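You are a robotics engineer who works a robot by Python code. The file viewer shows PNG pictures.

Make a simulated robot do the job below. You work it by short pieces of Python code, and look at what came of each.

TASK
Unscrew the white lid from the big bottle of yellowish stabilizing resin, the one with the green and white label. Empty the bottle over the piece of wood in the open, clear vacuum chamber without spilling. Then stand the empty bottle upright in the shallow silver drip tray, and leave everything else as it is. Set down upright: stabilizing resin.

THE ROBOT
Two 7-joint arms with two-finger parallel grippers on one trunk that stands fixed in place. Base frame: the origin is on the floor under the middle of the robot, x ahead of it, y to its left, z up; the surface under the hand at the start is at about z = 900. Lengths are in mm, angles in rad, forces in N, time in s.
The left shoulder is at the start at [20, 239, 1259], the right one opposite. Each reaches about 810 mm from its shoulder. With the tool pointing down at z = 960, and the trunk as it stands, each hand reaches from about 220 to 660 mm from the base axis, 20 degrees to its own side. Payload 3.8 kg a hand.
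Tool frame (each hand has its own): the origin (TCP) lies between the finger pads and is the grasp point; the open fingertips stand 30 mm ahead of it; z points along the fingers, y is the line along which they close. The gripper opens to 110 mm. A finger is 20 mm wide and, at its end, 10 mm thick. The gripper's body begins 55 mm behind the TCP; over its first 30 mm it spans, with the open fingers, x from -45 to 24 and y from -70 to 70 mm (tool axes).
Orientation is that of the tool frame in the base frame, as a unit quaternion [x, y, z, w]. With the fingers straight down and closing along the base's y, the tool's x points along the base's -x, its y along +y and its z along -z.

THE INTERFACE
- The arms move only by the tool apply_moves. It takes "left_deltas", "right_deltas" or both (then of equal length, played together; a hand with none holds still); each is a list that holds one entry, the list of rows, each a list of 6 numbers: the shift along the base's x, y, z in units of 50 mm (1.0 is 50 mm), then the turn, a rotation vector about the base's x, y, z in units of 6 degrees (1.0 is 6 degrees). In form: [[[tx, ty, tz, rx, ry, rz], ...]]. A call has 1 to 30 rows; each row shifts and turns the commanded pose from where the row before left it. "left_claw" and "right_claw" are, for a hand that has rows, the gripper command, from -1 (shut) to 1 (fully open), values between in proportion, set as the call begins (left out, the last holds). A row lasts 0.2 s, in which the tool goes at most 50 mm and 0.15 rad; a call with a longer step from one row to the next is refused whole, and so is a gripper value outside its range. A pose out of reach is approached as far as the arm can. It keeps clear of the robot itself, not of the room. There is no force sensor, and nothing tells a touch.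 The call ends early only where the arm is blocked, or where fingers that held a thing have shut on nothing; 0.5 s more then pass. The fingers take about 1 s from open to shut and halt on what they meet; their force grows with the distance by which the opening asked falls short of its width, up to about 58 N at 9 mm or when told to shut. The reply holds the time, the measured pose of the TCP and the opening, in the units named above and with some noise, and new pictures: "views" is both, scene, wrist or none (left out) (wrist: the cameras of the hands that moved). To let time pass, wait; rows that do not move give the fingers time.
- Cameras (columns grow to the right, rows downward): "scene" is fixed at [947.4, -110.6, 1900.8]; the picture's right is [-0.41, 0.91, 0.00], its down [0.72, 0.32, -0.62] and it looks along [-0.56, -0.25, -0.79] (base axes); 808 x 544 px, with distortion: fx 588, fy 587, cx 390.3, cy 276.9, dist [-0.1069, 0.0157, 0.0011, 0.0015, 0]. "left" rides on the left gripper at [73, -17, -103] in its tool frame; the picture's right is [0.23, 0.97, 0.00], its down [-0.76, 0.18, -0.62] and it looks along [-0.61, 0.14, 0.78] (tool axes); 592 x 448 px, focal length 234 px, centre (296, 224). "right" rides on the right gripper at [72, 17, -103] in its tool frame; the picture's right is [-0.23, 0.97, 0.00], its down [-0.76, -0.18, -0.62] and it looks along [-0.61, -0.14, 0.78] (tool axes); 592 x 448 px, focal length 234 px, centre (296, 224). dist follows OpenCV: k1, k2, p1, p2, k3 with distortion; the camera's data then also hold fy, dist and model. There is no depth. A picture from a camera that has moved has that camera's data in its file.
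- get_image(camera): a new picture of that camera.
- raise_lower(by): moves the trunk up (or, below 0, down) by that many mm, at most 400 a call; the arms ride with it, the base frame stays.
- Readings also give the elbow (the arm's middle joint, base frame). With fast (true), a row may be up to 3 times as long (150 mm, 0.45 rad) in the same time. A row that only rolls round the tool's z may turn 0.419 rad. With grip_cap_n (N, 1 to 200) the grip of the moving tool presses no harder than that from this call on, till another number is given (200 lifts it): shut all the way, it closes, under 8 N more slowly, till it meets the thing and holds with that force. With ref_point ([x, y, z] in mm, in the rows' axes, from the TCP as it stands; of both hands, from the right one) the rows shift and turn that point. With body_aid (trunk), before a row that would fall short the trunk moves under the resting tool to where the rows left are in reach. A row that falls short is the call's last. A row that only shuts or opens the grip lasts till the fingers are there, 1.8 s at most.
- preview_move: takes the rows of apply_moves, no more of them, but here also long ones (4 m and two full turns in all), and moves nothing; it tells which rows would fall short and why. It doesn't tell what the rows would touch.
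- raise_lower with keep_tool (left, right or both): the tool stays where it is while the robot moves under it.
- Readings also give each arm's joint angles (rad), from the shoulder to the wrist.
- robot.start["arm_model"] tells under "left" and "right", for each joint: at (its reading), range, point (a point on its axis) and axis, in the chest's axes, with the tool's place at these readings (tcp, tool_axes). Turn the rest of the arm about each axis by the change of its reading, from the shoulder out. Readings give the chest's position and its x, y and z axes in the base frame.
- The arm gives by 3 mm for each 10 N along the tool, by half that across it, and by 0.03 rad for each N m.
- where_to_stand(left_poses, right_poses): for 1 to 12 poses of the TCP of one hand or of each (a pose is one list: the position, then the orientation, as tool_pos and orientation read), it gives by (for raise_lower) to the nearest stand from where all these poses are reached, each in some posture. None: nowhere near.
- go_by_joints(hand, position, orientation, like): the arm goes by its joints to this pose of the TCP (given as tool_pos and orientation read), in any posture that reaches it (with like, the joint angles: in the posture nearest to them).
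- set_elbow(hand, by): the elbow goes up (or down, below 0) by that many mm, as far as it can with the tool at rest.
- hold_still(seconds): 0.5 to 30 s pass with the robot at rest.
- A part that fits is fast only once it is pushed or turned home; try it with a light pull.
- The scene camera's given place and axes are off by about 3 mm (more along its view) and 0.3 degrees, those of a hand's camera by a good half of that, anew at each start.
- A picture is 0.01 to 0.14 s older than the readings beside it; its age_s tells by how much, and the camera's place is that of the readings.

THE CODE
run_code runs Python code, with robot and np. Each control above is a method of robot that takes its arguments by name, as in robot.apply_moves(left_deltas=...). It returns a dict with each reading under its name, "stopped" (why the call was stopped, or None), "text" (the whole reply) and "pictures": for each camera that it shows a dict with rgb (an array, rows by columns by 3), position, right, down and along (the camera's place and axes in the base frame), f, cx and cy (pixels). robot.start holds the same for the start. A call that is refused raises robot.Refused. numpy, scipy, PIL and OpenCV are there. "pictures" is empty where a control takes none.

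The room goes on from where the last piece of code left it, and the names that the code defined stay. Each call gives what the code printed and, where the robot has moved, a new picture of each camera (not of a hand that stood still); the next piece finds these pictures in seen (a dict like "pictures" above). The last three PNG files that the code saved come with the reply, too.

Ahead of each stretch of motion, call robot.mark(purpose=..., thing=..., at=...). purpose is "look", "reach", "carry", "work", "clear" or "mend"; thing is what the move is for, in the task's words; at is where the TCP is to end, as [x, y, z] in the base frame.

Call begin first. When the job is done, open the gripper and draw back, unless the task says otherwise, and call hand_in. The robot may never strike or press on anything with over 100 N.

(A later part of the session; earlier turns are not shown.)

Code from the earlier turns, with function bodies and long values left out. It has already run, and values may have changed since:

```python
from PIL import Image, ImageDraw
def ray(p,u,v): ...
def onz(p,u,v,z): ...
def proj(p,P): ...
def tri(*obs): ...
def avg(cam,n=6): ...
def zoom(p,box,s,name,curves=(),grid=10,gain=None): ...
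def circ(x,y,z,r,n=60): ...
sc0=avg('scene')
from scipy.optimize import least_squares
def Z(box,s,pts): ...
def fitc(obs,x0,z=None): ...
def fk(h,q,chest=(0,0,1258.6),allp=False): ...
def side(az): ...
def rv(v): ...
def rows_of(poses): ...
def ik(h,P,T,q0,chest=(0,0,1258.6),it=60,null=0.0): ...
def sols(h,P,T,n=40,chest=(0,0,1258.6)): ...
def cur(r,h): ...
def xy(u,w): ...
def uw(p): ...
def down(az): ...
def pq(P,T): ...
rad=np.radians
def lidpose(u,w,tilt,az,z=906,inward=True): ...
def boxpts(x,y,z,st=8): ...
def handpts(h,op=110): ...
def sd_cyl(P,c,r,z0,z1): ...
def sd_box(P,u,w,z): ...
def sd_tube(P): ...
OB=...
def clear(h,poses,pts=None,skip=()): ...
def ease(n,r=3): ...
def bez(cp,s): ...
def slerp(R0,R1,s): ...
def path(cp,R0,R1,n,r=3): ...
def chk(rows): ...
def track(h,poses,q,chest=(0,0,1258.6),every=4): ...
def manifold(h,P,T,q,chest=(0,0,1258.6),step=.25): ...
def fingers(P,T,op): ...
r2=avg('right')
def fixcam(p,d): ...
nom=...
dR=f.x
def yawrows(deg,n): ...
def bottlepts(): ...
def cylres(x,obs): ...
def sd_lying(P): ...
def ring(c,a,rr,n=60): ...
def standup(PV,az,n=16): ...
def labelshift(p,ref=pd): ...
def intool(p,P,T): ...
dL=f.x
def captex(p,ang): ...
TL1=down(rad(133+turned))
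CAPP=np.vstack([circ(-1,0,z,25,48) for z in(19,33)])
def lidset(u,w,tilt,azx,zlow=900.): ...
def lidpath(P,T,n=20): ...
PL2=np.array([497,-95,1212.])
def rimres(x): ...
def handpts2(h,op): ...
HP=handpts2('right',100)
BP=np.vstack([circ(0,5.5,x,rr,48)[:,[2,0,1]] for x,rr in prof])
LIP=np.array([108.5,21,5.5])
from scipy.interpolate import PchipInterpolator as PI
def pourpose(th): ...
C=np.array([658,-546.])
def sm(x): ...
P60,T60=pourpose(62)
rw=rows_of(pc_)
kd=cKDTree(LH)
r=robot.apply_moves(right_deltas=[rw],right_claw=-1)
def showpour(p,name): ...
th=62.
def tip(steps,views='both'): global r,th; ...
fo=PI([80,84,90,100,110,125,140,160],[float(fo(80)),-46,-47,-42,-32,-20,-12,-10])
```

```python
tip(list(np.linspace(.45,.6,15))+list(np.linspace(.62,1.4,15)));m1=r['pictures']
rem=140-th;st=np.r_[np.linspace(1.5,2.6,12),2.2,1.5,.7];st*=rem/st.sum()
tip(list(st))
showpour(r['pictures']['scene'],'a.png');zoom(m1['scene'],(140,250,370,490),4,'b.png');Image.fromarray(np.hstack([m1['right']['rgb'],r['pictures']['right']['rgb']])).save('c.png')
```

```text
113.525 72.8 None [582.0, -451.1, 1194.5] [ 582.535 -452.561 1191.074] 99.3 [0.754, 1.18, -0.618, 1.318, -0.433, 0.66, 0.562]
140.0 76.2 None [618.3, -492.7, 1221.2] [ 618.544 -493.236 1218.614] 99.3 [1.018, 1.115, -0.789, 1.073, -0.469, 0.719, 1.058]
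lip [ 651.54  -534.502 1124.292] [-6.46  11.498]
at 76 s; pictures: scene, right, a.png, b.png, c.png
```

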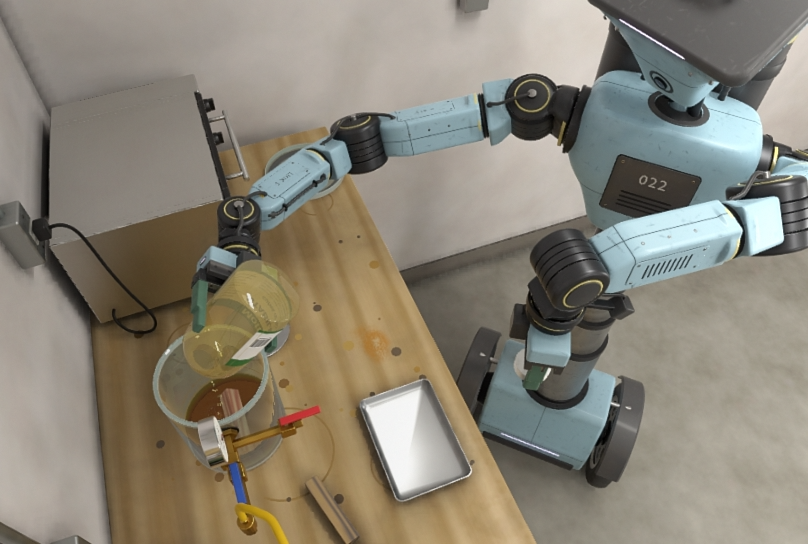

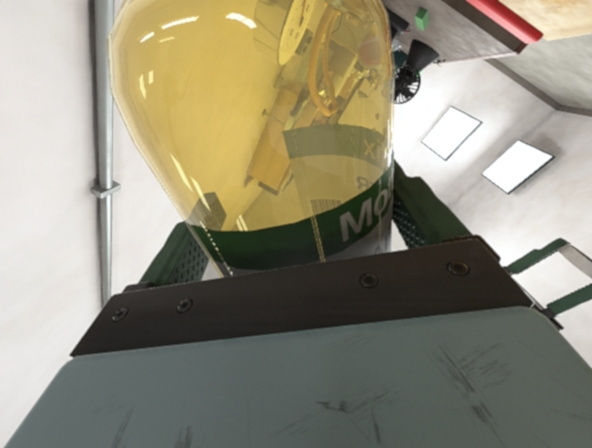

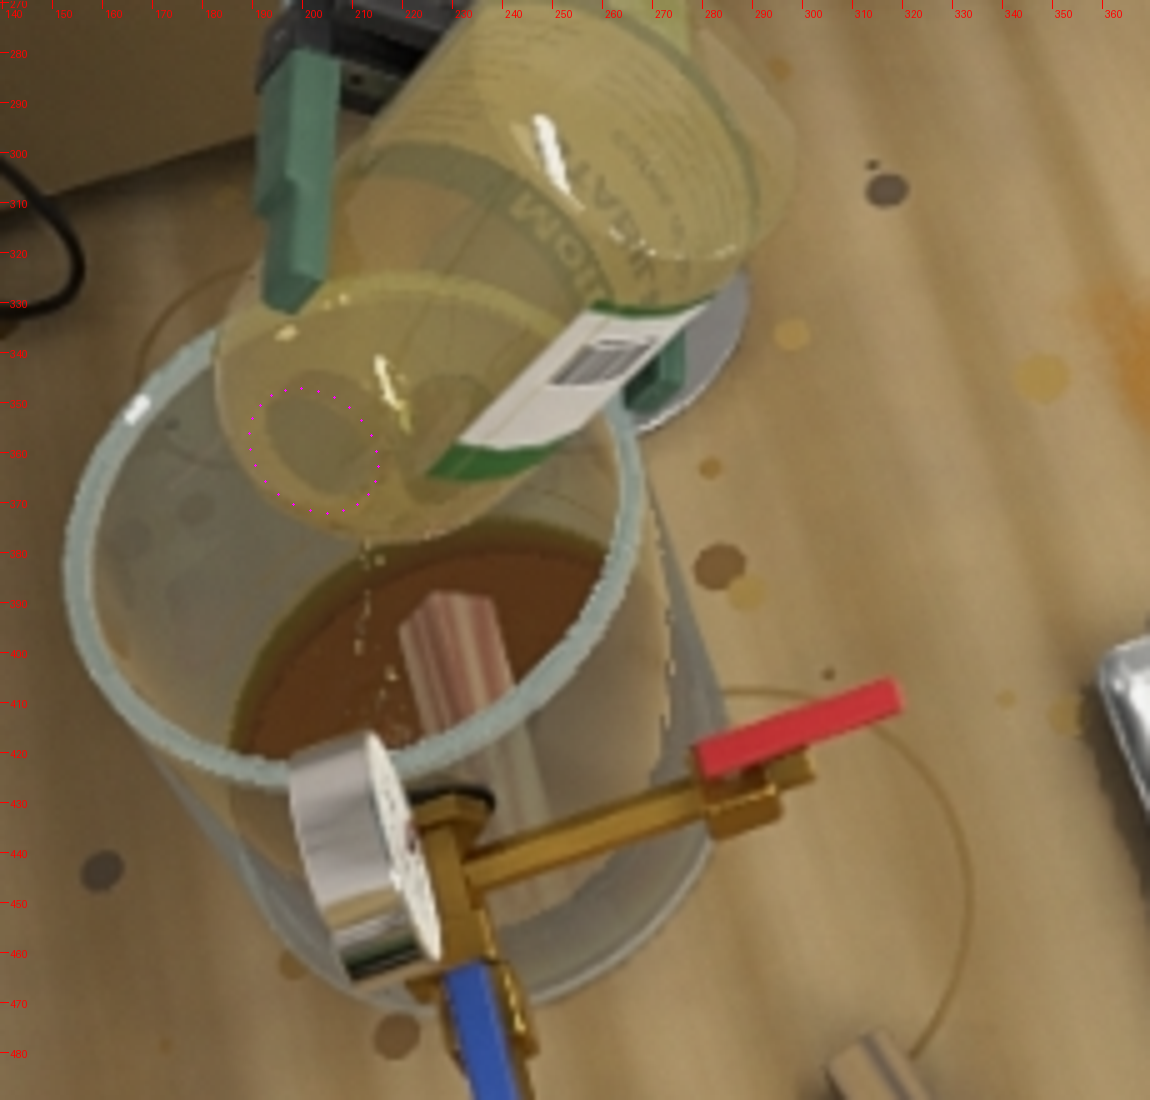

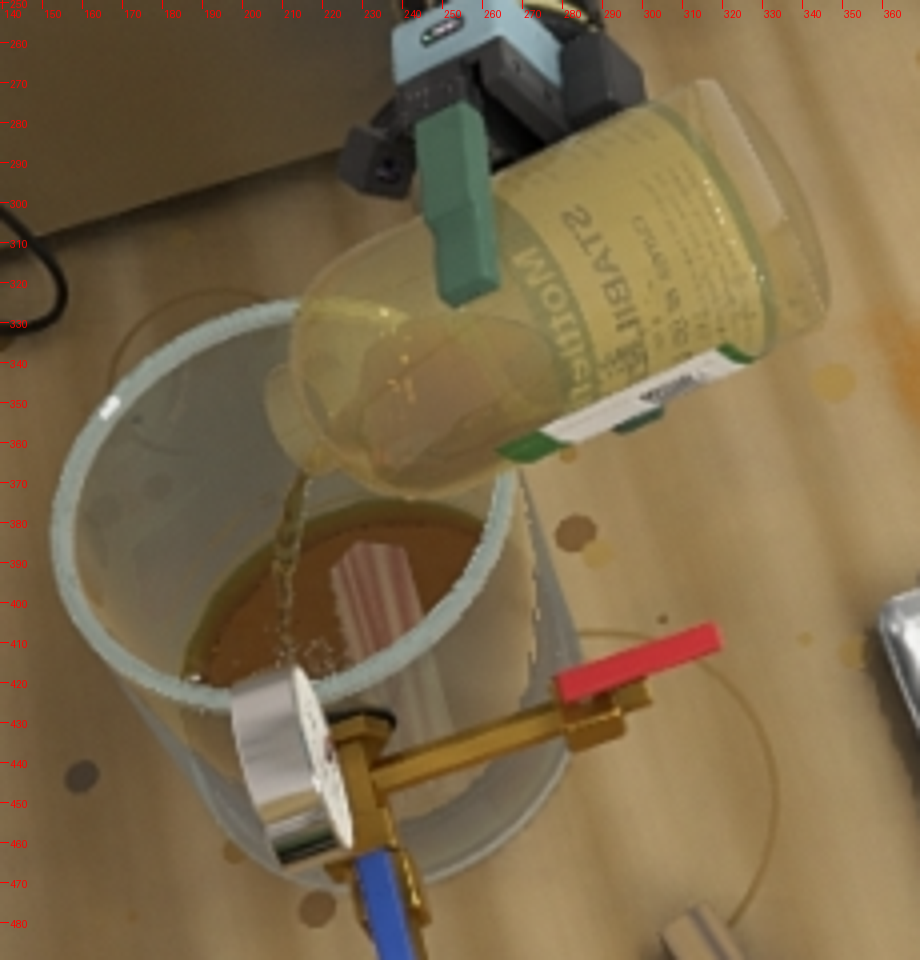

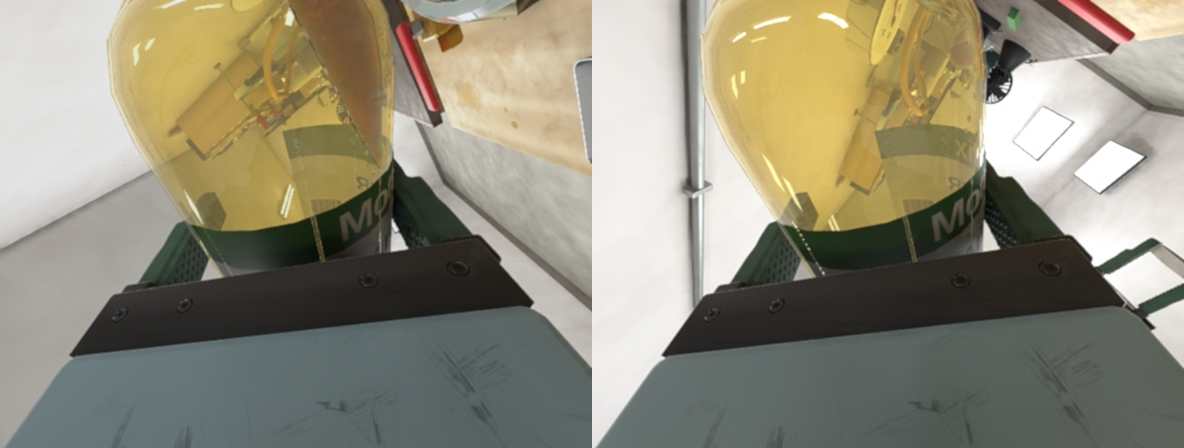

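```python
st=np.array([1,2,3,3.25,3.25,3.25,3.25,3,2,1.]);ps=[pourpose(a) for a in th+np.r_[0,np.cumsum(st)]]
print(clear('right',ps,np.vstack([HP,BP]),skip=('bottle',)))
t=robot.preview_move(right_deltas=[rows_of(ps)])['text'];print(t)
if 'every' in t:
    robot.mark(purpose='work',thing='bottle of stabilizing resin',at=[float(v) for v in ps[-1][0]])
    tip(list(st));m2=r['pictures']
    r=robot.hold_still(seconds=3)
    ims=[m2['scene']]+[robot.get_image(camera='scene')['pictures']['scene'] for i in range(2)]
    Image.fromarray(np.hstack([p['rgb'][270:450,145:285] for p in ims])).resize((1680,720),Image.BICUBIC).save('a.png')
```

```text
{'table': (218, 0), 'oven': (88, 10), 'handle': (146, 0), 'plunger': (67, 0), 'chamber': (22, 0), 'valve': (72, 0), 'gauge': (46, 2), 'tray': (270, 0), 'chlid': (401, 0)}
every row is in reach
165.0 82.1 None [644.1, -531.9, 1236.5] [ 644.331 -533.113 1232.238] 99.2 [1.236, 1.0, -0.906, 0.73, -0.49, 0.874, 1.454]
at 85 s; pictures: scene, right, a.png
```

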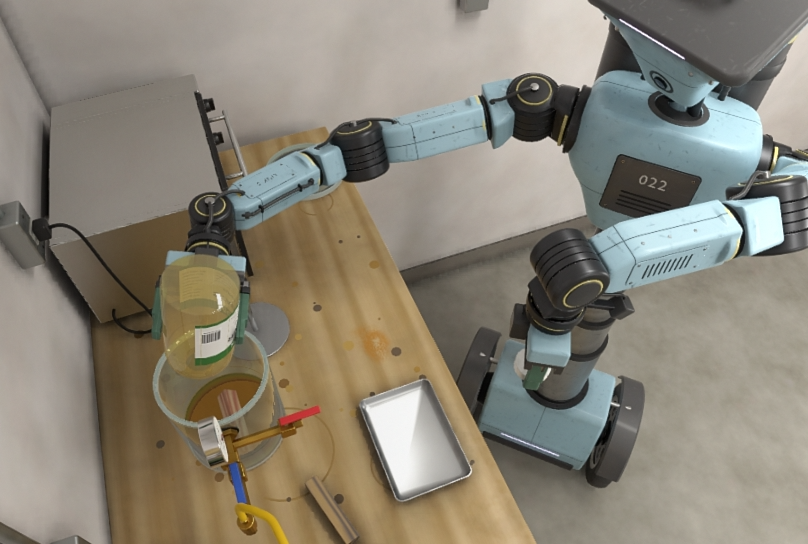

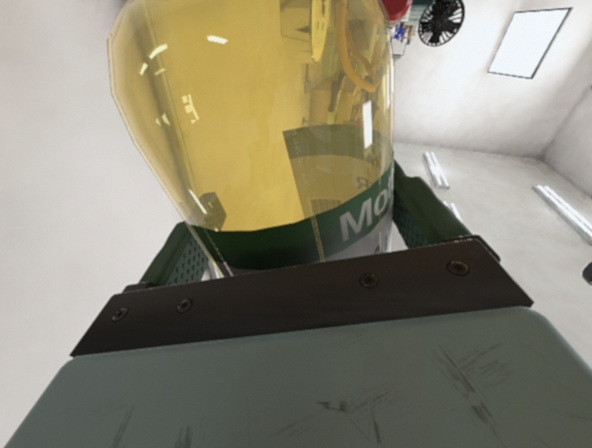

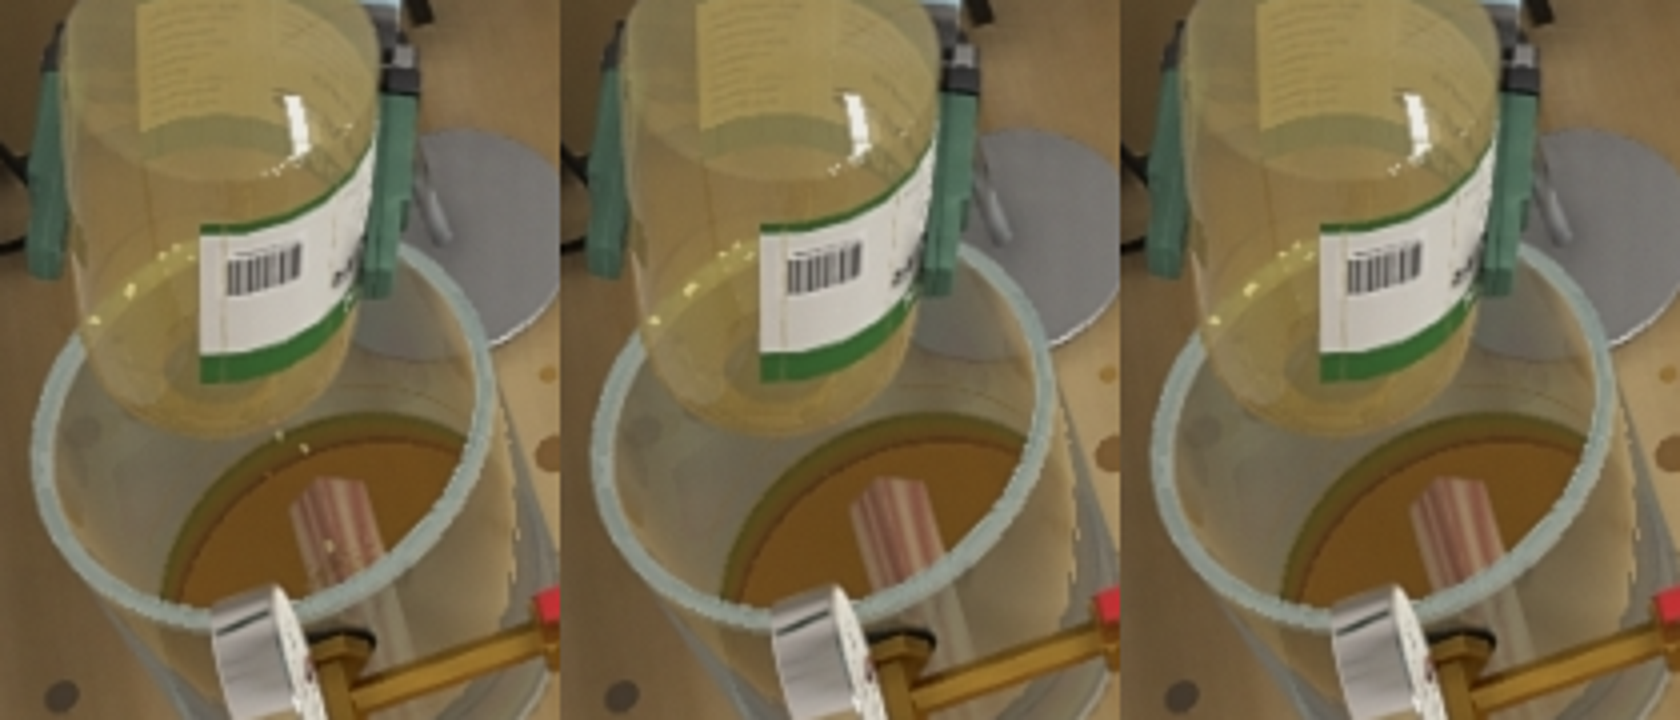

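```python
print(r['text'])
TT=side(rad(45));TC=xy(217,562);PT=np.r_[TC,1008]-5.5*TT[:,2]
N=30;nr=25
ang=165*(1-np.r_[ease(nr,3),np.ones(N-nr)])
i0=int(np.argmax(ang<75));print(i0,ang[i0])
ps=[]
for i in range(i0+1):
    P,T=pourpose(ang[i]);ps.append((P+[0,0,6*sm(i/6)],T))
Pm=ps[-1][0];n2=N-i0;ss=ease(n2,4)
pp=bez([Pm,Pm+[-55,65,-5],PT+[-20,-5,95],PT],ss)
for j in range(1,n2+1): ps.append((pp[j],side(rad(40+5*ss[j]))@rv([0,0,rad(ang[i0+j])])))
rw=rows_of(ps);print(chk(rw),clear('right',ps,BP,skip=('bottle',)),clear('right',ps,HP,skip=('bottle',)))
print(min(kd.query(np.vstack([HP,BP])@T.T+P)[0].min() for P,T in ps))
for P,T in ps[-9:]:
    W=BP@T.T+P;print(uw(P).round(),W[:,2].min().round())
print(robot.preview_move(right_deltas=[rw])['text'])
```

```text
t: 85.2
left_tool_pos: [496.7, -95.0, 1211.7]
left_orientation: [0.622, 0.783, -0.001, -0.001]
left_opening: 48.0
left_joint angles: [2.066, -0.283, -2.077, 0.75, -0.782, 1.536, 2.69]
left_elbow: [293.8, 121.7, 1388.4]
right_tool_pos: [643.7, -532.1, 1236.5]
right_orientation: [-0.267, 0.653, 0.092, 0.703]
right_opening: 99.2
right_joint angles: [1.236, 1.0, -0.906, 0.731, -0.49, 0.874, 1.454]
right_elbow: [210.2, -499.1, 1212.7]
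trunk travel left (down, up): [-356.0, 214.0]
chest position: [-0.2, 0.2, 1258.2]
chest axes: [[1.0, 0.0, -0.0001], [0.0, 1.0, 0.0001], [0.0001, -0.0001, 1.0]]
14 71.46995660204392
(30, np.float64(30.298196938546656), np.float64(0.1311888268659942)) {'table': (18, 30), 'oven': (265, 0), 'handle': (326, 13), 'plunger': (158, 11), 'chamber': (22, 13), 'valve': (56, 13), 'gauge': (46, 5), 'tray': (3, 30), 'chlid': (498, 17)} {'table': (40, 30), 'oven': (83, 13), 'handle': (136, 13), 'plunger': (62, 13), 'chamber': (26, 13), 'valve': (49, 20), 'gauge': (88, 0), 'tray': (25, 30), 'chlid': (336, 17)}
104.02433427056717
[149. 583.] 1014.0
[162. 575.] 1005.0
[175. 568.] 994.0
[187. 564.] 979.0
[197. 561.] 962.0
[204. 560.] 944.0
[209. 561.] 930.0
[211. 562.] 921.0
[212. 562.] 918.0
every row is in reach
at 85 s; pictures: scene
```

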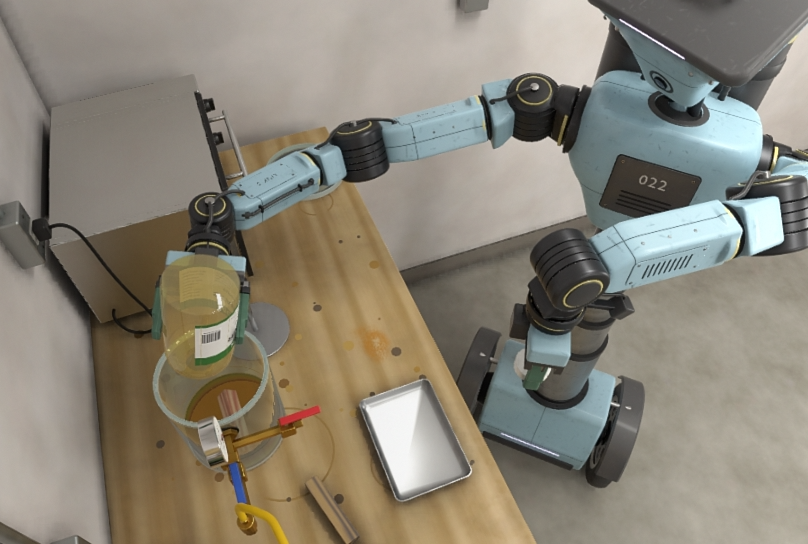

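```python
robot.mark(purpose='carry',thing='empty bottle to the drip tray',at=[float(PT[0]),float(PT[1]),991.])
r=robot.apply_moves(right_deltas=[rw],right_claw=-1);print(PT);print(r['text'])
Pr,Tr=cur(r,'right');s9=avg('scene',4);l9=fixcam(avg('left',4),dL);r9=avg('right',3);print(labelshift(r9))
def rect(u0,u1,w0,w1,z):
    t=np.linspace(0,1,30);c=[(u0,w0),(u1,w0),(u1,w1),(u0,w1),(u0,w0)]
    return np.array([np.r_[xy(a[0]+(b[0]-a[0])*k,a[1]+(b[1]-a[1])*k),z] for a,b in zip(c[:-1],c[1:]) for k in t])
cv=[ring(Pr+Tr@[-90,0,5.5],Tr[:,0],48),ring(Pr+Tr@[108.5,0,5.5],Tr[:,0],21),rect(116,318.6,493,631,914)]
zoom(s9,(345,320,495,510),6,'a.png',curves=cv)
zoom(l9,(120,150,420,320),4,'b.png',curves=cv)
```

```text
[ 546.947 -247.841 1008.   ]
t: 91.5
left_tool_pos: [496.7, -95.0, 1211.7]
left_orientation: [0.622, 0.783, -0.001, -0.001]
left_opening: 48.0
left_joint angles: [2.066, -0.283, -2.075, 0.75, -0.782, 1.536, 2.69]
left_elbow: [293.8, 121.7, 1388.4]
right_tool_pos: [545.5, -247.5, 1010.6]
right_orientation: [0.655, 0.271, 0.652, -0.27]
right_opening: 99.2
right_joint angles: [0.271, 0.661, -0.307, 1.548, -0.972, 0.562, -1.45]
right_elbow: [117.3, -430.0, 1015.0]
right joints allow a turn about the tool's z of: [5.76, -1.745]
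trunk travel left (down, up): [-356.0, 214.0]
chest position: [0.4, -0.2, 1259.2]
chest axes: [[1.0, 0.0, 0.0], [0.0, 1.0, 0.0001], [0.0, -0.0001, 1.0]]
[0 1 2 2 1]
at 92 s; pictures: scene, right, a.png, b.png
```

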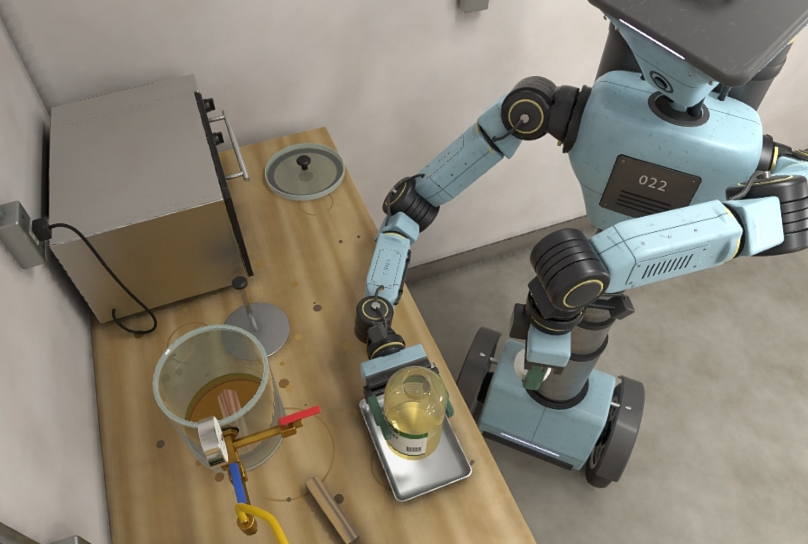

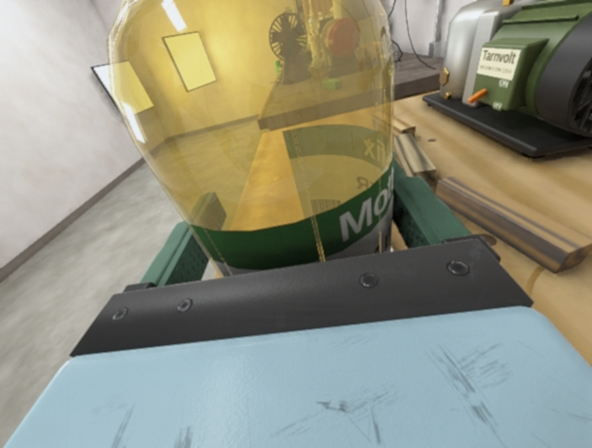

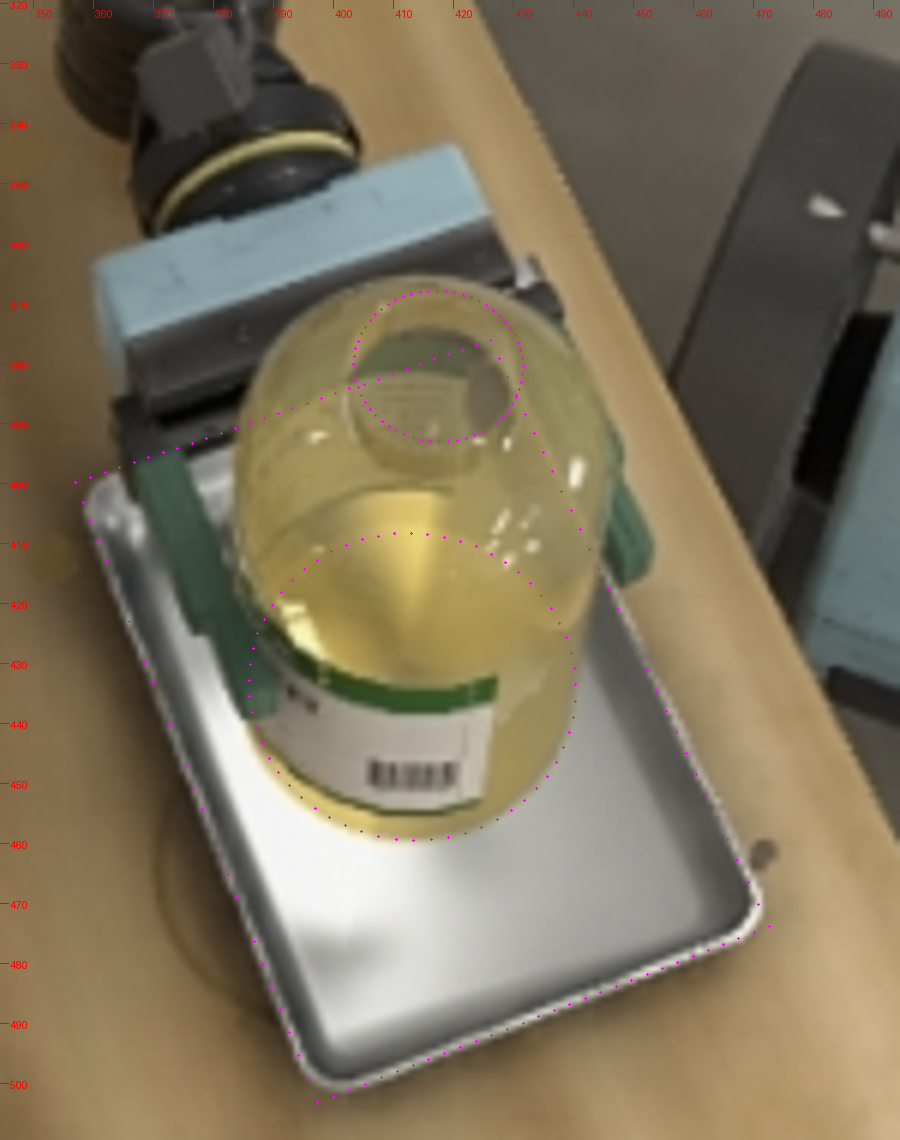

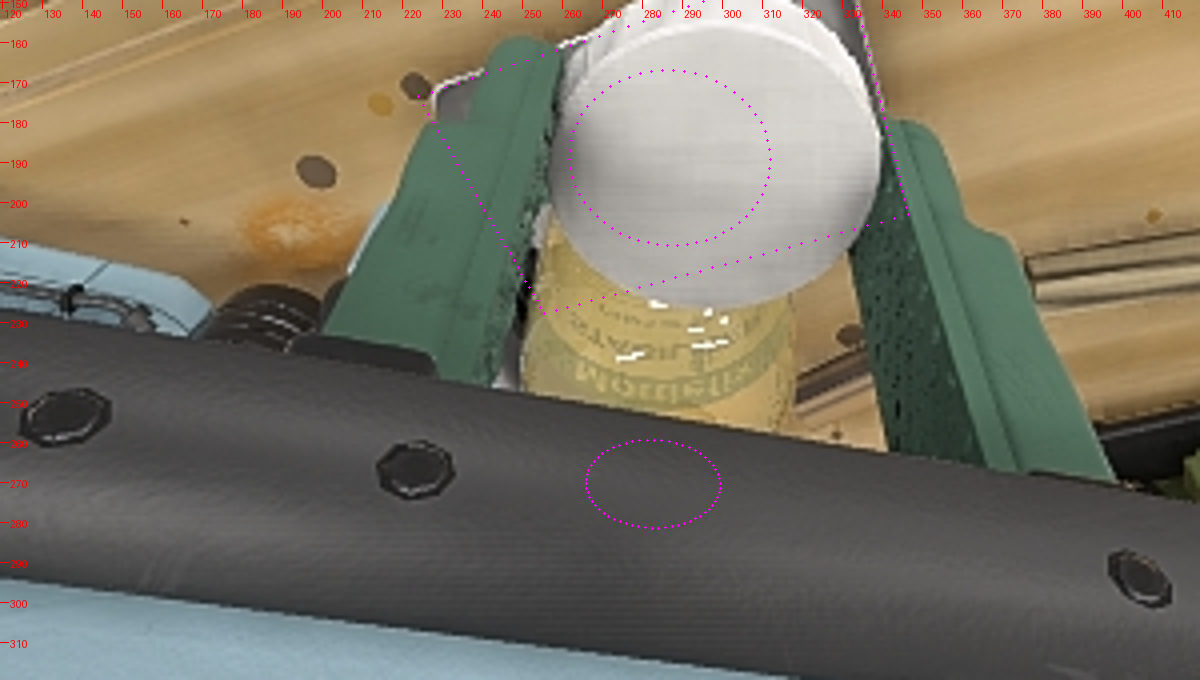

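```python
cR=fixcam(nom,dR)
def edge(p,c,v0,v1,sign=1):
    a=p['rgb'][v0:v1,c-1:c+2].astype(float).mean(1);g=(a[:,1]-a[:,0])/(a[:,1]+a[:,0]+1);d=sign*(g[2:]-g[:-2]);return (c,v0+1+int(np.argmax(d)))
far2=[edge(r2,c,v-8,v+6) for c,v in((260,177),(275,171),(290,167),(320,164),(340,165))]
far9=[edge(r9,c,116,140) for c in(295,310,325,340,355)]
near9=[edge(r9,c,v-9,v+9) for c,v in((220,231),(250,229),(280,223),(305,217),(335,206))]
print(far2,far9,near9)
def ringfit(pts,zc=None):
    def res(x):
        out=[]
        for u,v in pts:
            o,d=ray(cR,u,v);P=o+d*(x[0]-o[0])/d[0];out.append(np.hypot(P[1],P[2]-(x[1] if zc is None else zc))-49)
        return out
    f=least_squares(res,[10,5]);return f.x,np.abs(f.fun).max()
print(ringfit(far2,4.),ringfit(far9,5.5),ringfit(far9+near9))
```

```text
[(260, 179), (275, 173), (290, 170), (320, 166), (340, 163)] [(295, 129), (310, 126), (325, 125), (340, 125), (355, 125)] [(220, 231), (250, 232), (280, 226), (305, 220), (335, 208)]
(array([2.807, 5.   ]), np.float64(3.0938246546043686)) (array([28.203,  5.   ]), np.float64(1.2322514726395326)) (array([27.877,  6.645]), np.float64(1.282547454347018))
at 92 s; pictures: none, as the robot has not moved
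```

```python
r=robot.apply_moves(right_deltas=[[[0,0,-d/50,0,0,0] for d in(3,5,5,3.5,2,1.2)]],right_claw=-1);print(r['text'])
print(labelshift(avg('right',3)))
```

```text
t: 93.0
left_tool_pos: [496.3, -95.0, 1211.9]
left_orientation: [0.622, 0.783, 0.0, 0.0]
left_opening: 48.0
left_joint angles: [2.066, -0.283, -2.075, 0.75, -0.782, 1.536, 2.69]
left_elbow: [293.8, 121.7, 1388.4]
right_tool_pos: [547.1, -245.8, 994.3]
right_orientation: [0.652, 0.27, 0.655, -0.27]
right_opening: 99.2
right_joint angles: [0.258, 0.618, -0.284, 1.499, -0.956, 0.597, -1.52]
right_elbow: [116.9, -417.8, 1011.0]
right joints allow a turn about the tool's z of: [5.76, -1.571]
trunk travel left (down, up): [-356.0, 214.0]
chest position: [0.0, -0.1, 1259.3]
chest axes: [[1.0, 0.0, 0.0003], [0.0, 1.0, 0.0], [-0.0003, 0.0, 1.0]]
[0 2 2 2 1]
at 93 s; pictures: scene, right
```

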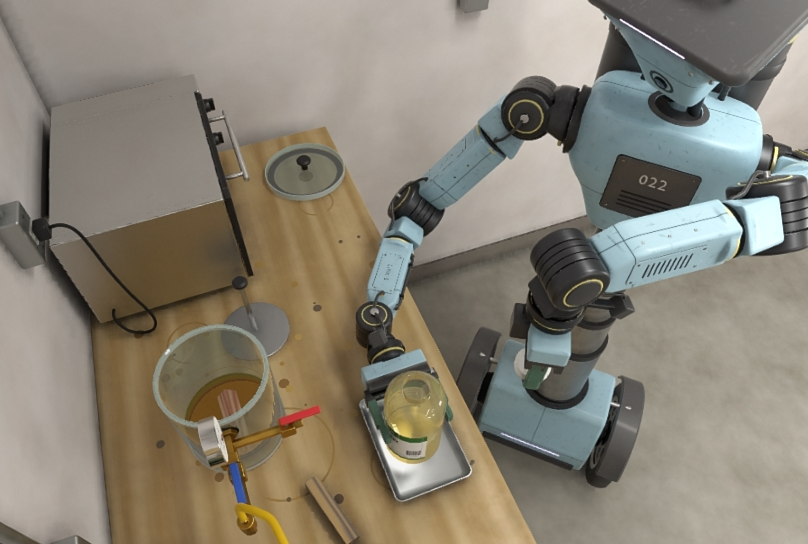

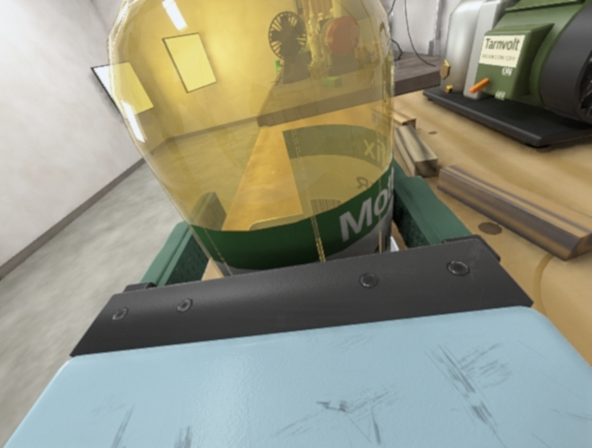

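```python
PT2=PT-[0,0,19.7];zt=TT[:,2];PE=PT2-135*zt+[0,0,165]
pR=path([PT2,PT2-75*zt+[0,0,25],PT2-125*zt+[0,0,70],PE],TT,TT,13,4);rw=rows_of(pR)
t=robot.preview_move(right_deltas=[rw])['text'];print(t,chk(rw),clear('right',pR,handpts2('right',110),skip=('bottle',)))
assert 'every' in t
robot.mark(purpose='clear',thing='empty bottle',at=[float(v) for v in PE])
r=robot.apply_moves(right_deltas=[[[0]*6]],right_claw=1,views='wrist');print(r['right_tool_pos'],r['right_opening'],r['right_orientation'])
Image.fromarray(r['pictures']['right']['rgb']).save('a.png')
if r['right_opening']>108:
    r=robot.apply_moves(right_deltas=[rw],right_claw=1);print(r['text'])
```

```text
every row is in reach (13, np.float64(23.838766705003152), np.float64(0.0)) {'table': (20, 0), 'oven': (153, 13), 'handle': (157, 13), 'plunger': (145, 10), 'chamber': (128, 7), 'valve': (74, 5), 'gauge': (220, 6), 'tray': (5, 0), 'chlid': (297, 8)}
[546.7, -247.4, 988.7] 110.1 [0.656, 0.27, 0.651, -0.271]
t: 97.4
left_tool_pos: [496.6, -95.0, 1211.7]
left_orientation: [0.622, 0.783, -0.001, -0.001]
left_opening: 48.0
left_joint angles: [2.066, -0.283, -2.075, 0.75, -0.782, 1.536, 2.69]
left_elbow: [293.8, 121.7, 1388.4]
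right_tool_pos: [452.4, -342.4, 1154.4]
right_orientation: [0.655, 0.271, 0.651, -0.271]
right_opening: 110.1
right_joint angles: [-0.162, 1.093, 0.197, 1.962, -0.756, 0.553, -1.201]
right_elbow: [25.1, -524.5, 1112.6]
right joints allow a turn about the tool's z of: [5.76, -2.094]
trunk travel left (down, up): [-356.0, 214.0]
chest position: [0.4, -0.1, 1259.2]
chest axes: [[1.0, 0.0, 0.0], [0.0, 1.0, 0.0], [0.0, 0.0, 1.0]]
at 97 s; pictures: scene, right, a.png
```

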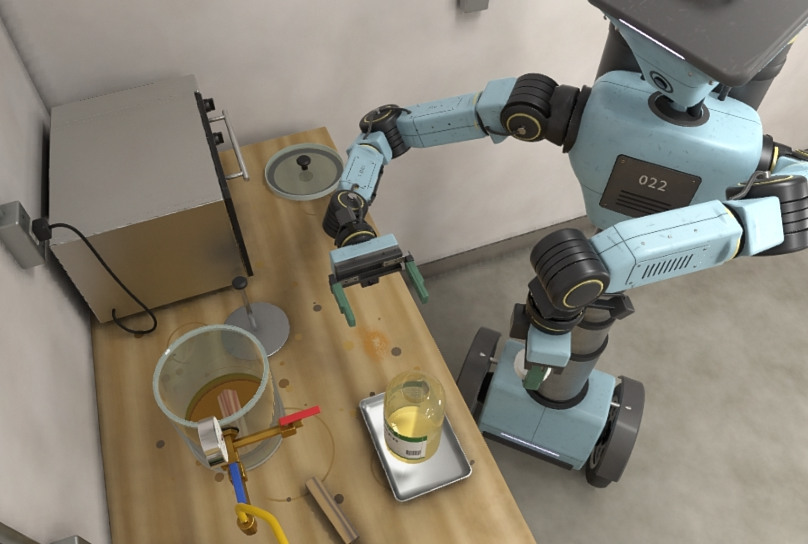

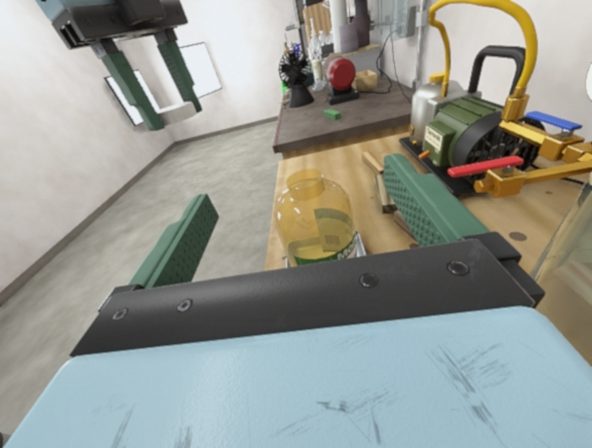

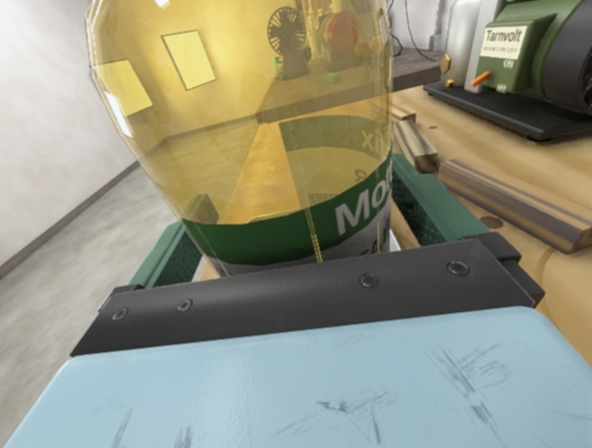

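```python
r10=fixcam(avg('right',5),dR);Pl,Tl=cur(r,'left')
zoom(r10,(95,55,225,150),9,'a.png',curves=[CAPP@Tl.T+Pl]+fingers(Pl,Tl,48))
OB['bottle']=lambda P:np.minimum(sd_cyl(P,TC,52,900,1080),sd_cyl(P,TC,25,900,1105))
for dz in(0,70,120):
 for u_,w_ in((365,490),(365,500)):
  for azx in(112,120):
    for tilt in(14,17,20,23,26,29,32):
        P,T=lidset(u_,w_,tilt,azx,893+dz)
        ps=path([PL2,[570,-50,1170],P+[-5,8,70],P],TL1,T,14,3);ps=[(p,slerp(TL1,T,min(1,s/.75))) for (p,_),s in zip(ps,ease(14,3))]
        t=robot.preview_move(left_deltas=[rows_of(ps)])['text']
        if 'every' in t: break
    c=clear('left',[(p-[0,0,dz],T_) for p,T_ in ps],handpts2('left',64))
    print(dz,u_,w_,azx,tilt,c['bottle'],c['tray'],t[:100])
```

```text
0 365 490 112 23 (78, 14) (10, 14) every row is in reach
0 365 490 120 20 (71, 14) (4, 14) every row is in reach
0 365 500 112 29 (72, 14) (1, 14) every row is in reach
0 365 500 120 26 (67, 14) (-2, 14) every row is in reach
70 365 490 112 17 (70, 14) (10, 14) every row is in reach
70 365 490 120 17 (67, 14) (4, 14) every row is in reach
70 365 500 112 23 (72, 14) (1, 14) every row is in reach
70 365 500 120 20 (64, 14) (-2, 14) every row is in reach
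120 365 490 112 17 (70, 14) (10, 14) every row is in reach
120 365 490 120 14 (63, 14) (5, 14) every row is in reach
120 365 500 112 20 (70, 14) (1, 14) every row is in reach
120 365 500 120 17 (60, 14) (-2, 14) every row is in reach
at 97 s; pictures: scene, a.png
```

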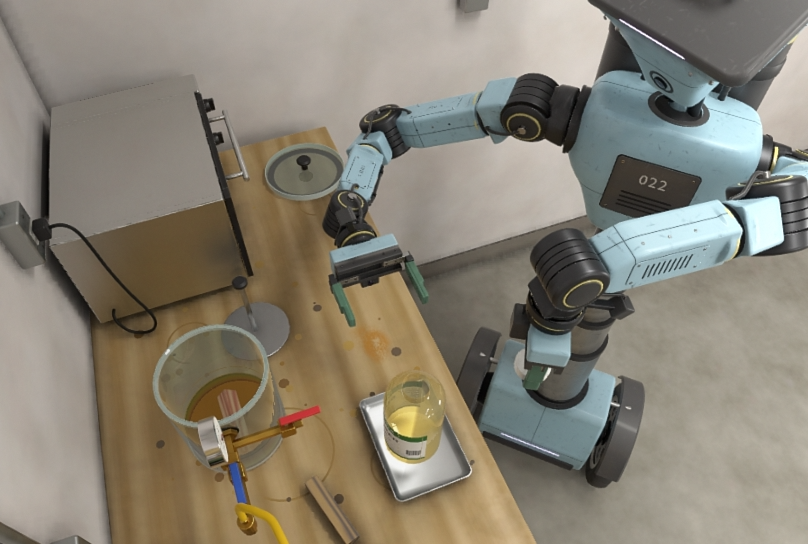

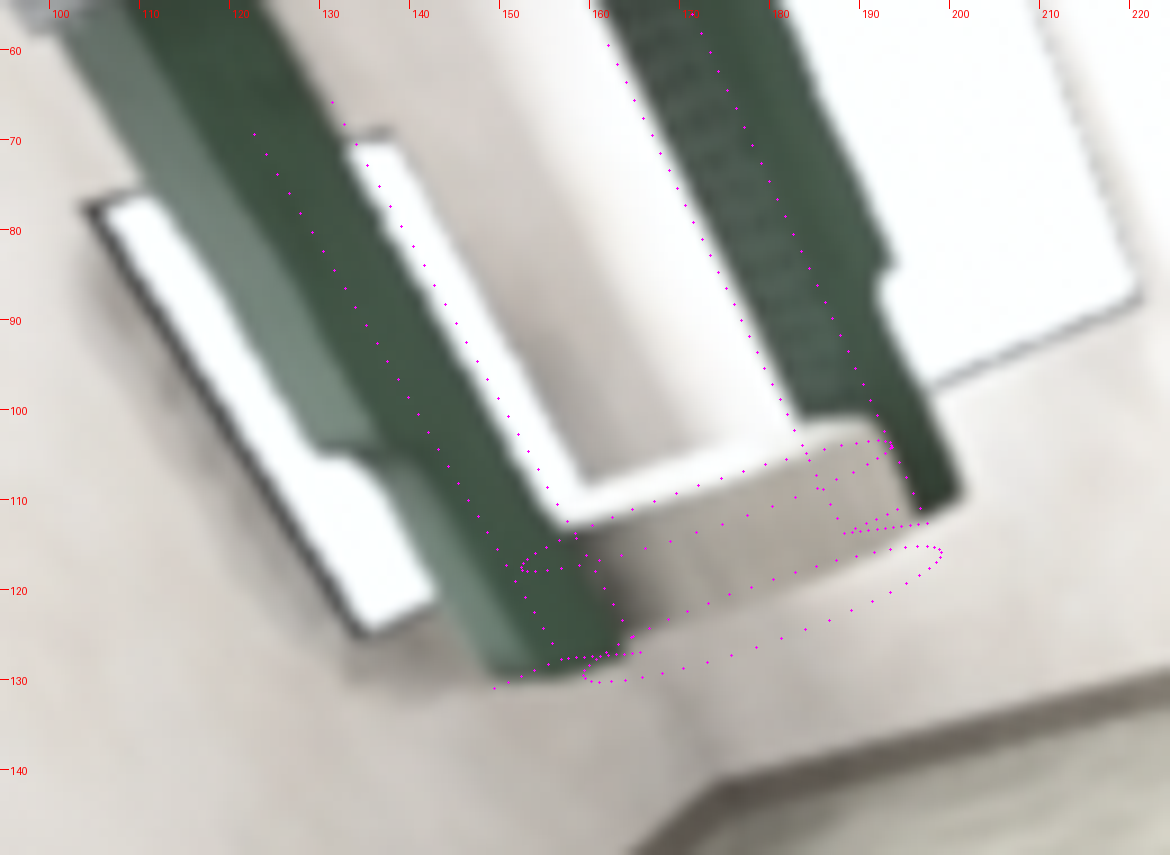

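```python
CAPP=np.vstack([circ(-0.3,0,z,24.5,48) for z in(17,29.5)])
PD,TDl=lidset(374,491,23,118,902.)
ss=ease(18,5);pp=bez([PL2,[565,-50,1170],PD+[-5,8,70],PD],ss)
ps=[(p,slerp(TL1,TDl,min(1,s/.75))) for p,s in zip(pp,ss)];rw=rows_of(ps)
print(PD,chk(rw),clear('left',ps,handpts2('left',66)))
t=robot.preview_move(left_deltas=[rw+[[0,0,-8/50,0,0,0]]])['text'];print(t)
if 'every' in t:
    robot.mark(purpose='carry',thing='white lid',at=[float(v) for v in PD-[0,0,7]])
    r=robot.apply_moves(left_deltas=[rw],left_claw=-1);print(r['text'])
    Pl,Tl=cur(r,'left');W=CAPP@Tl.T+Pl;print('lid low',W[:,2].min(),uw(W.mean(0)),'finger low',np.vstack(fingers(Pl,Tl,48))[:,2].min())
    zoom(fixcam(avg('left',3),dL),(0,0,592,300),2,'a.png',curves=[rect(116,318.6,493,631,914),rect(200,600,442,443,898)],grid=50)
```

```text
[606.446 -72.949 938.611] (18, np.float64(22.45614064113721), np.float64(0.046650115415518924)) {'table': (7, 18), 'oven': (555, 0), 'handle': (583, 0), 'plunger': (489, 0), 'chamber': (342, 18), 'valve': (243, 18), 'gauge': (356, 18), 'tray': (8, 18), 'chlid': (716, 0), 'bottle': (80, 18)}
every row is in reach
t: 101.5
left_tool_pos: [607.2, -72.7, 937.7]
left_orientation: [0.504, 0.84, -0.102, 0.172]
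left_opening: 48.0
left_joint angles: [1.405, -0.269, -2.128, 0.34, -0.894, 0.909, 2.529]
left_elbow: [318.0, 129.2, 1192.8]
right_tool_pos: [452.5, -342.3, 1154.6]
right_orientation: [0.655, 0.271, 0.652, -0.271]
right_opening: 110.1
right_joint angles: [-0.162, 1.091, 0.195, 1.962, -0.757, 0.553, -1.201]
right_elbow: [25.1, -524.5, 1112.6]
left joints allow a turn about the tool's z of: [5.585, -0.524]
trunk travel left (down, up): [-356.0, 214.0]
chest position: [0.4, -0.1, 1259.2]
chest axes: [[1.0, 0.0, 0.0], [0.0, 1.0, 0.0], [0.0, 0.0, 1.0]]
lid low 901.0754914946319 [375.26  489.757] finger low 906.1123472895267
at 101 s; pictures: scene, left, a.png
```

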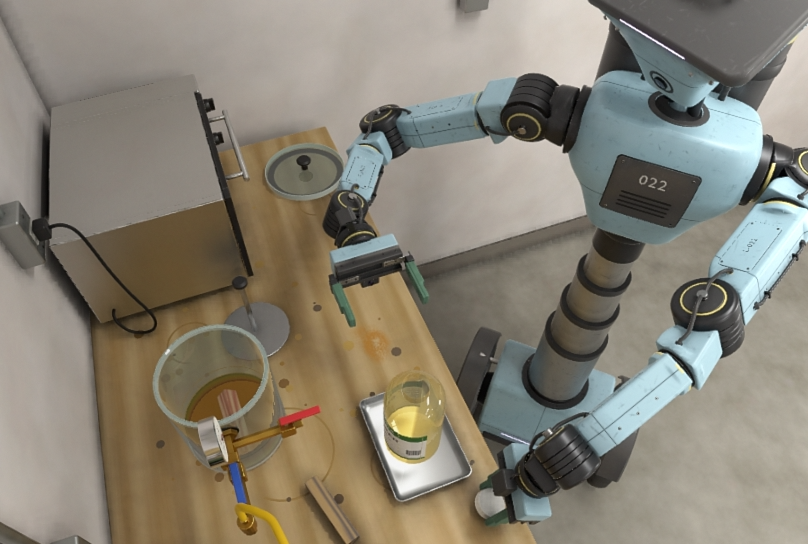

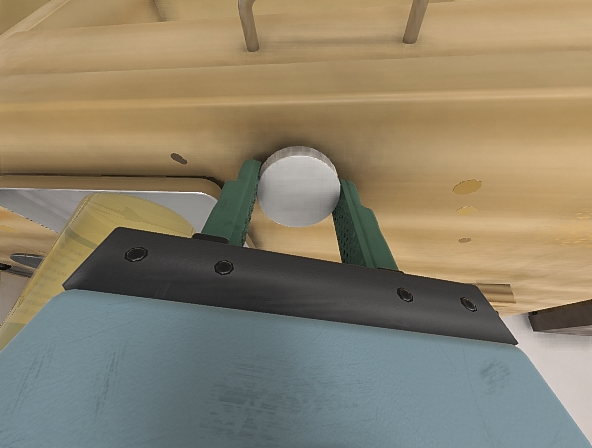

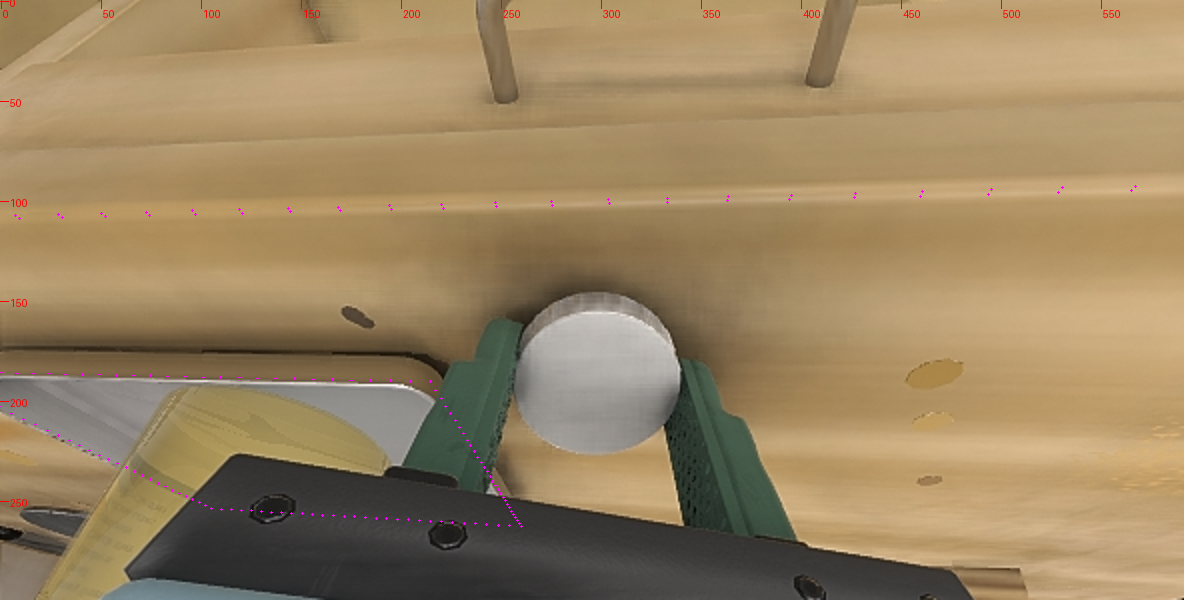

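```python
r=robot.apply_moves(left_deltas=[[[0,0,-d/50,0,0,0] for d in(1.5,2,2,1)]],left_claw=-1,grip_cap_n=10,views='wrist');print(r['left_tool_pos'],r['left_opening'],r['stopped']);pa=r['pictures']['left']
PD2=PD-[0,0,6.5];PLE=PD2+[-55,75,150]
robot.mark(purpose='clear',thing='white lid',at=[float(v) for v in PLE])
r=robot.apply_moves(left_deltas=[[[0]*6]],left_claw=63/55-1,views='wrist');print(r['left_tool_pos'],r['left_opening'],r['stopped']);pb=r['pictures']['left']
Image.fromarray(np.hstack([pa['rgb'][80:270,180:420],pb['rgb'][80:270,180:420]])).resize((1440,570),Image.BICUBIC).save('a.png')
```

```text
[607.0, -72.4, 934.3] 48.8 None
[605.5, -71.6, 931.1] 63.2 None
at 103 s; pictures: scene, right, left, a.png
```

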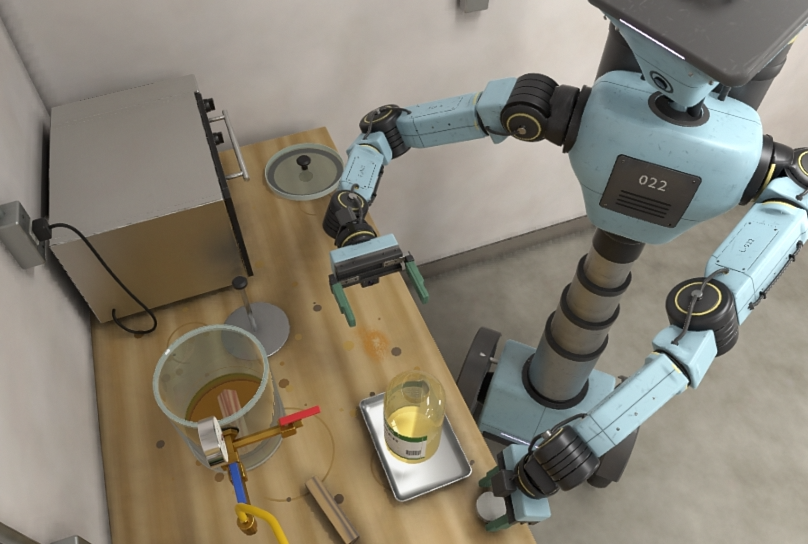

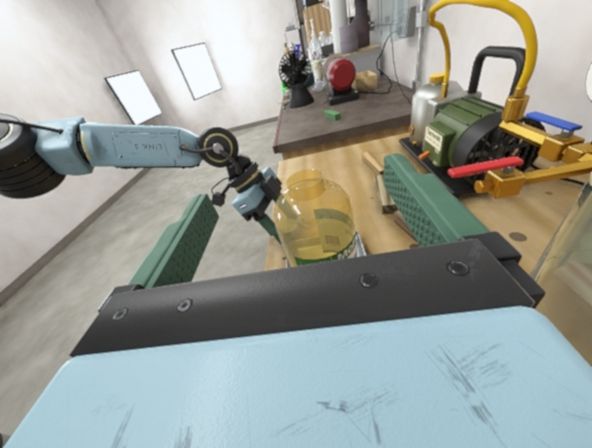

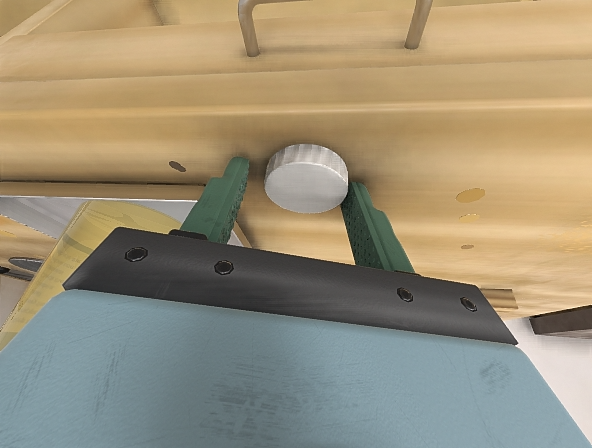

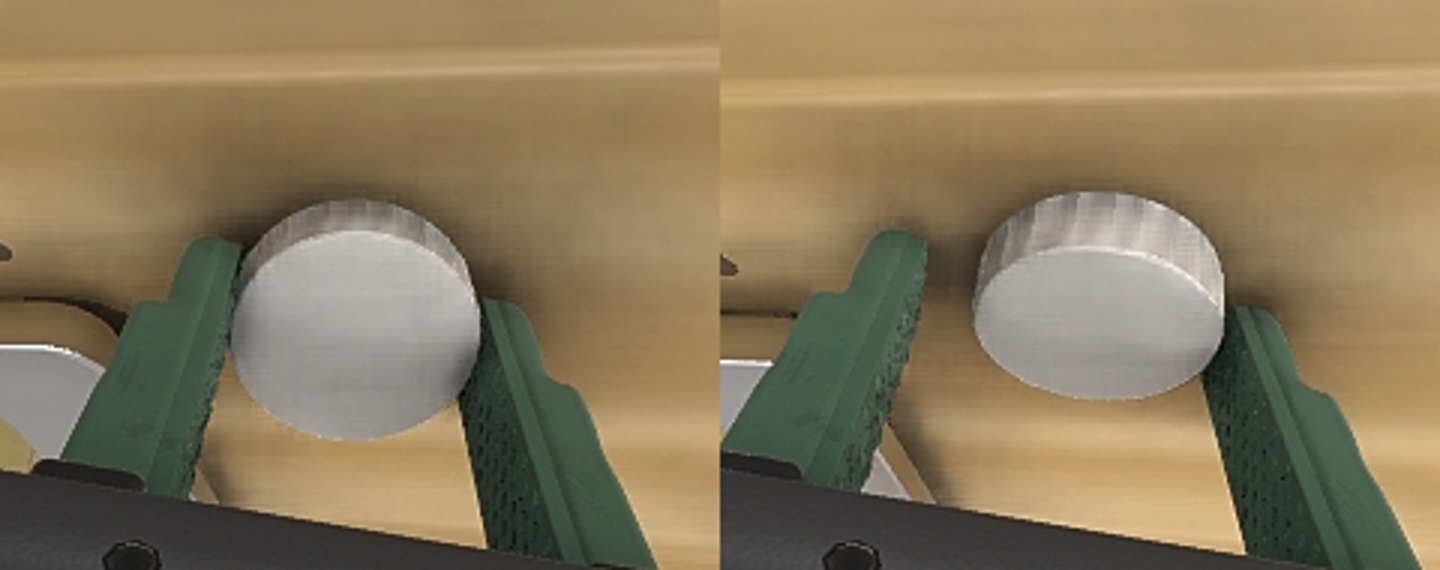

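```python
ps=path([PD2,PD2+5*TDl[:,1]-45*TDl[:,2],PD2+[-20,30,110],PLE],TDl,TDl,10,4);rw=rows_of(ps)
t=robot.preview_move(left_deltas=[rw])['text'];print(t)
assert 'every' in t
r=robot.apply_moves(left_deltas=[rw],left_claw=70/55-1);print(r['text'])
sE=avg('scene',6)
Image.fromarray(np.hstack([sc0['rgb'][120:544,130:550],sE['rgb'][120:544,130:550]])).resize((1680,848),Image.BICUBIC).save('a.png')
dif=np.abs(sE['rgb'].astype(int)-sc0['rgb']).max(2);Image.fromarray((dif*6).clip(0,255).astype(np.uint8)).resize((1616,1088)).save('b.png')
zoom(sE,(345,350,530,544),6,'c.png')
```

```text
every row is in reach
t: 105.5
left_tool_pos: [550.9, 2.7, 1081.5]
left_orientation: [0.504, 0.84, -0.102, 0.171]
left_opening: 70.1
left_joint angles: [1.957, 0.175, -2.222, 1.332, -0.92, 0.757, 2.909]
left_elbow: [321.1, 272.4, 1362.3]
right_tool_pos: [452.6, -342.3, 1154.5]
right_orientation: [0.655, 0.271, 0.651, -0.271]
right_opening: 110.1
right_joint angles: [-0.162, 1.091, 0.195, 1.962, -0.757, 0.553, -1.201]
right_elbow: [26.0, -530.3, 1113.4]
left joints allow a turn about the tool's z of: [5.934, -0.349]
trunk travel left (down, up): [-356.0, 214.0]
chest position: [0.5, -0.2, 1259.2]
chest axes: [[1.0, 0.0, -0.0001], [0.0, 1.0, 0.0001], [0.0001, -0.0001, 1.0]]
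at 105 s; pictures: scene, left, a.png, b.png, c.png
```

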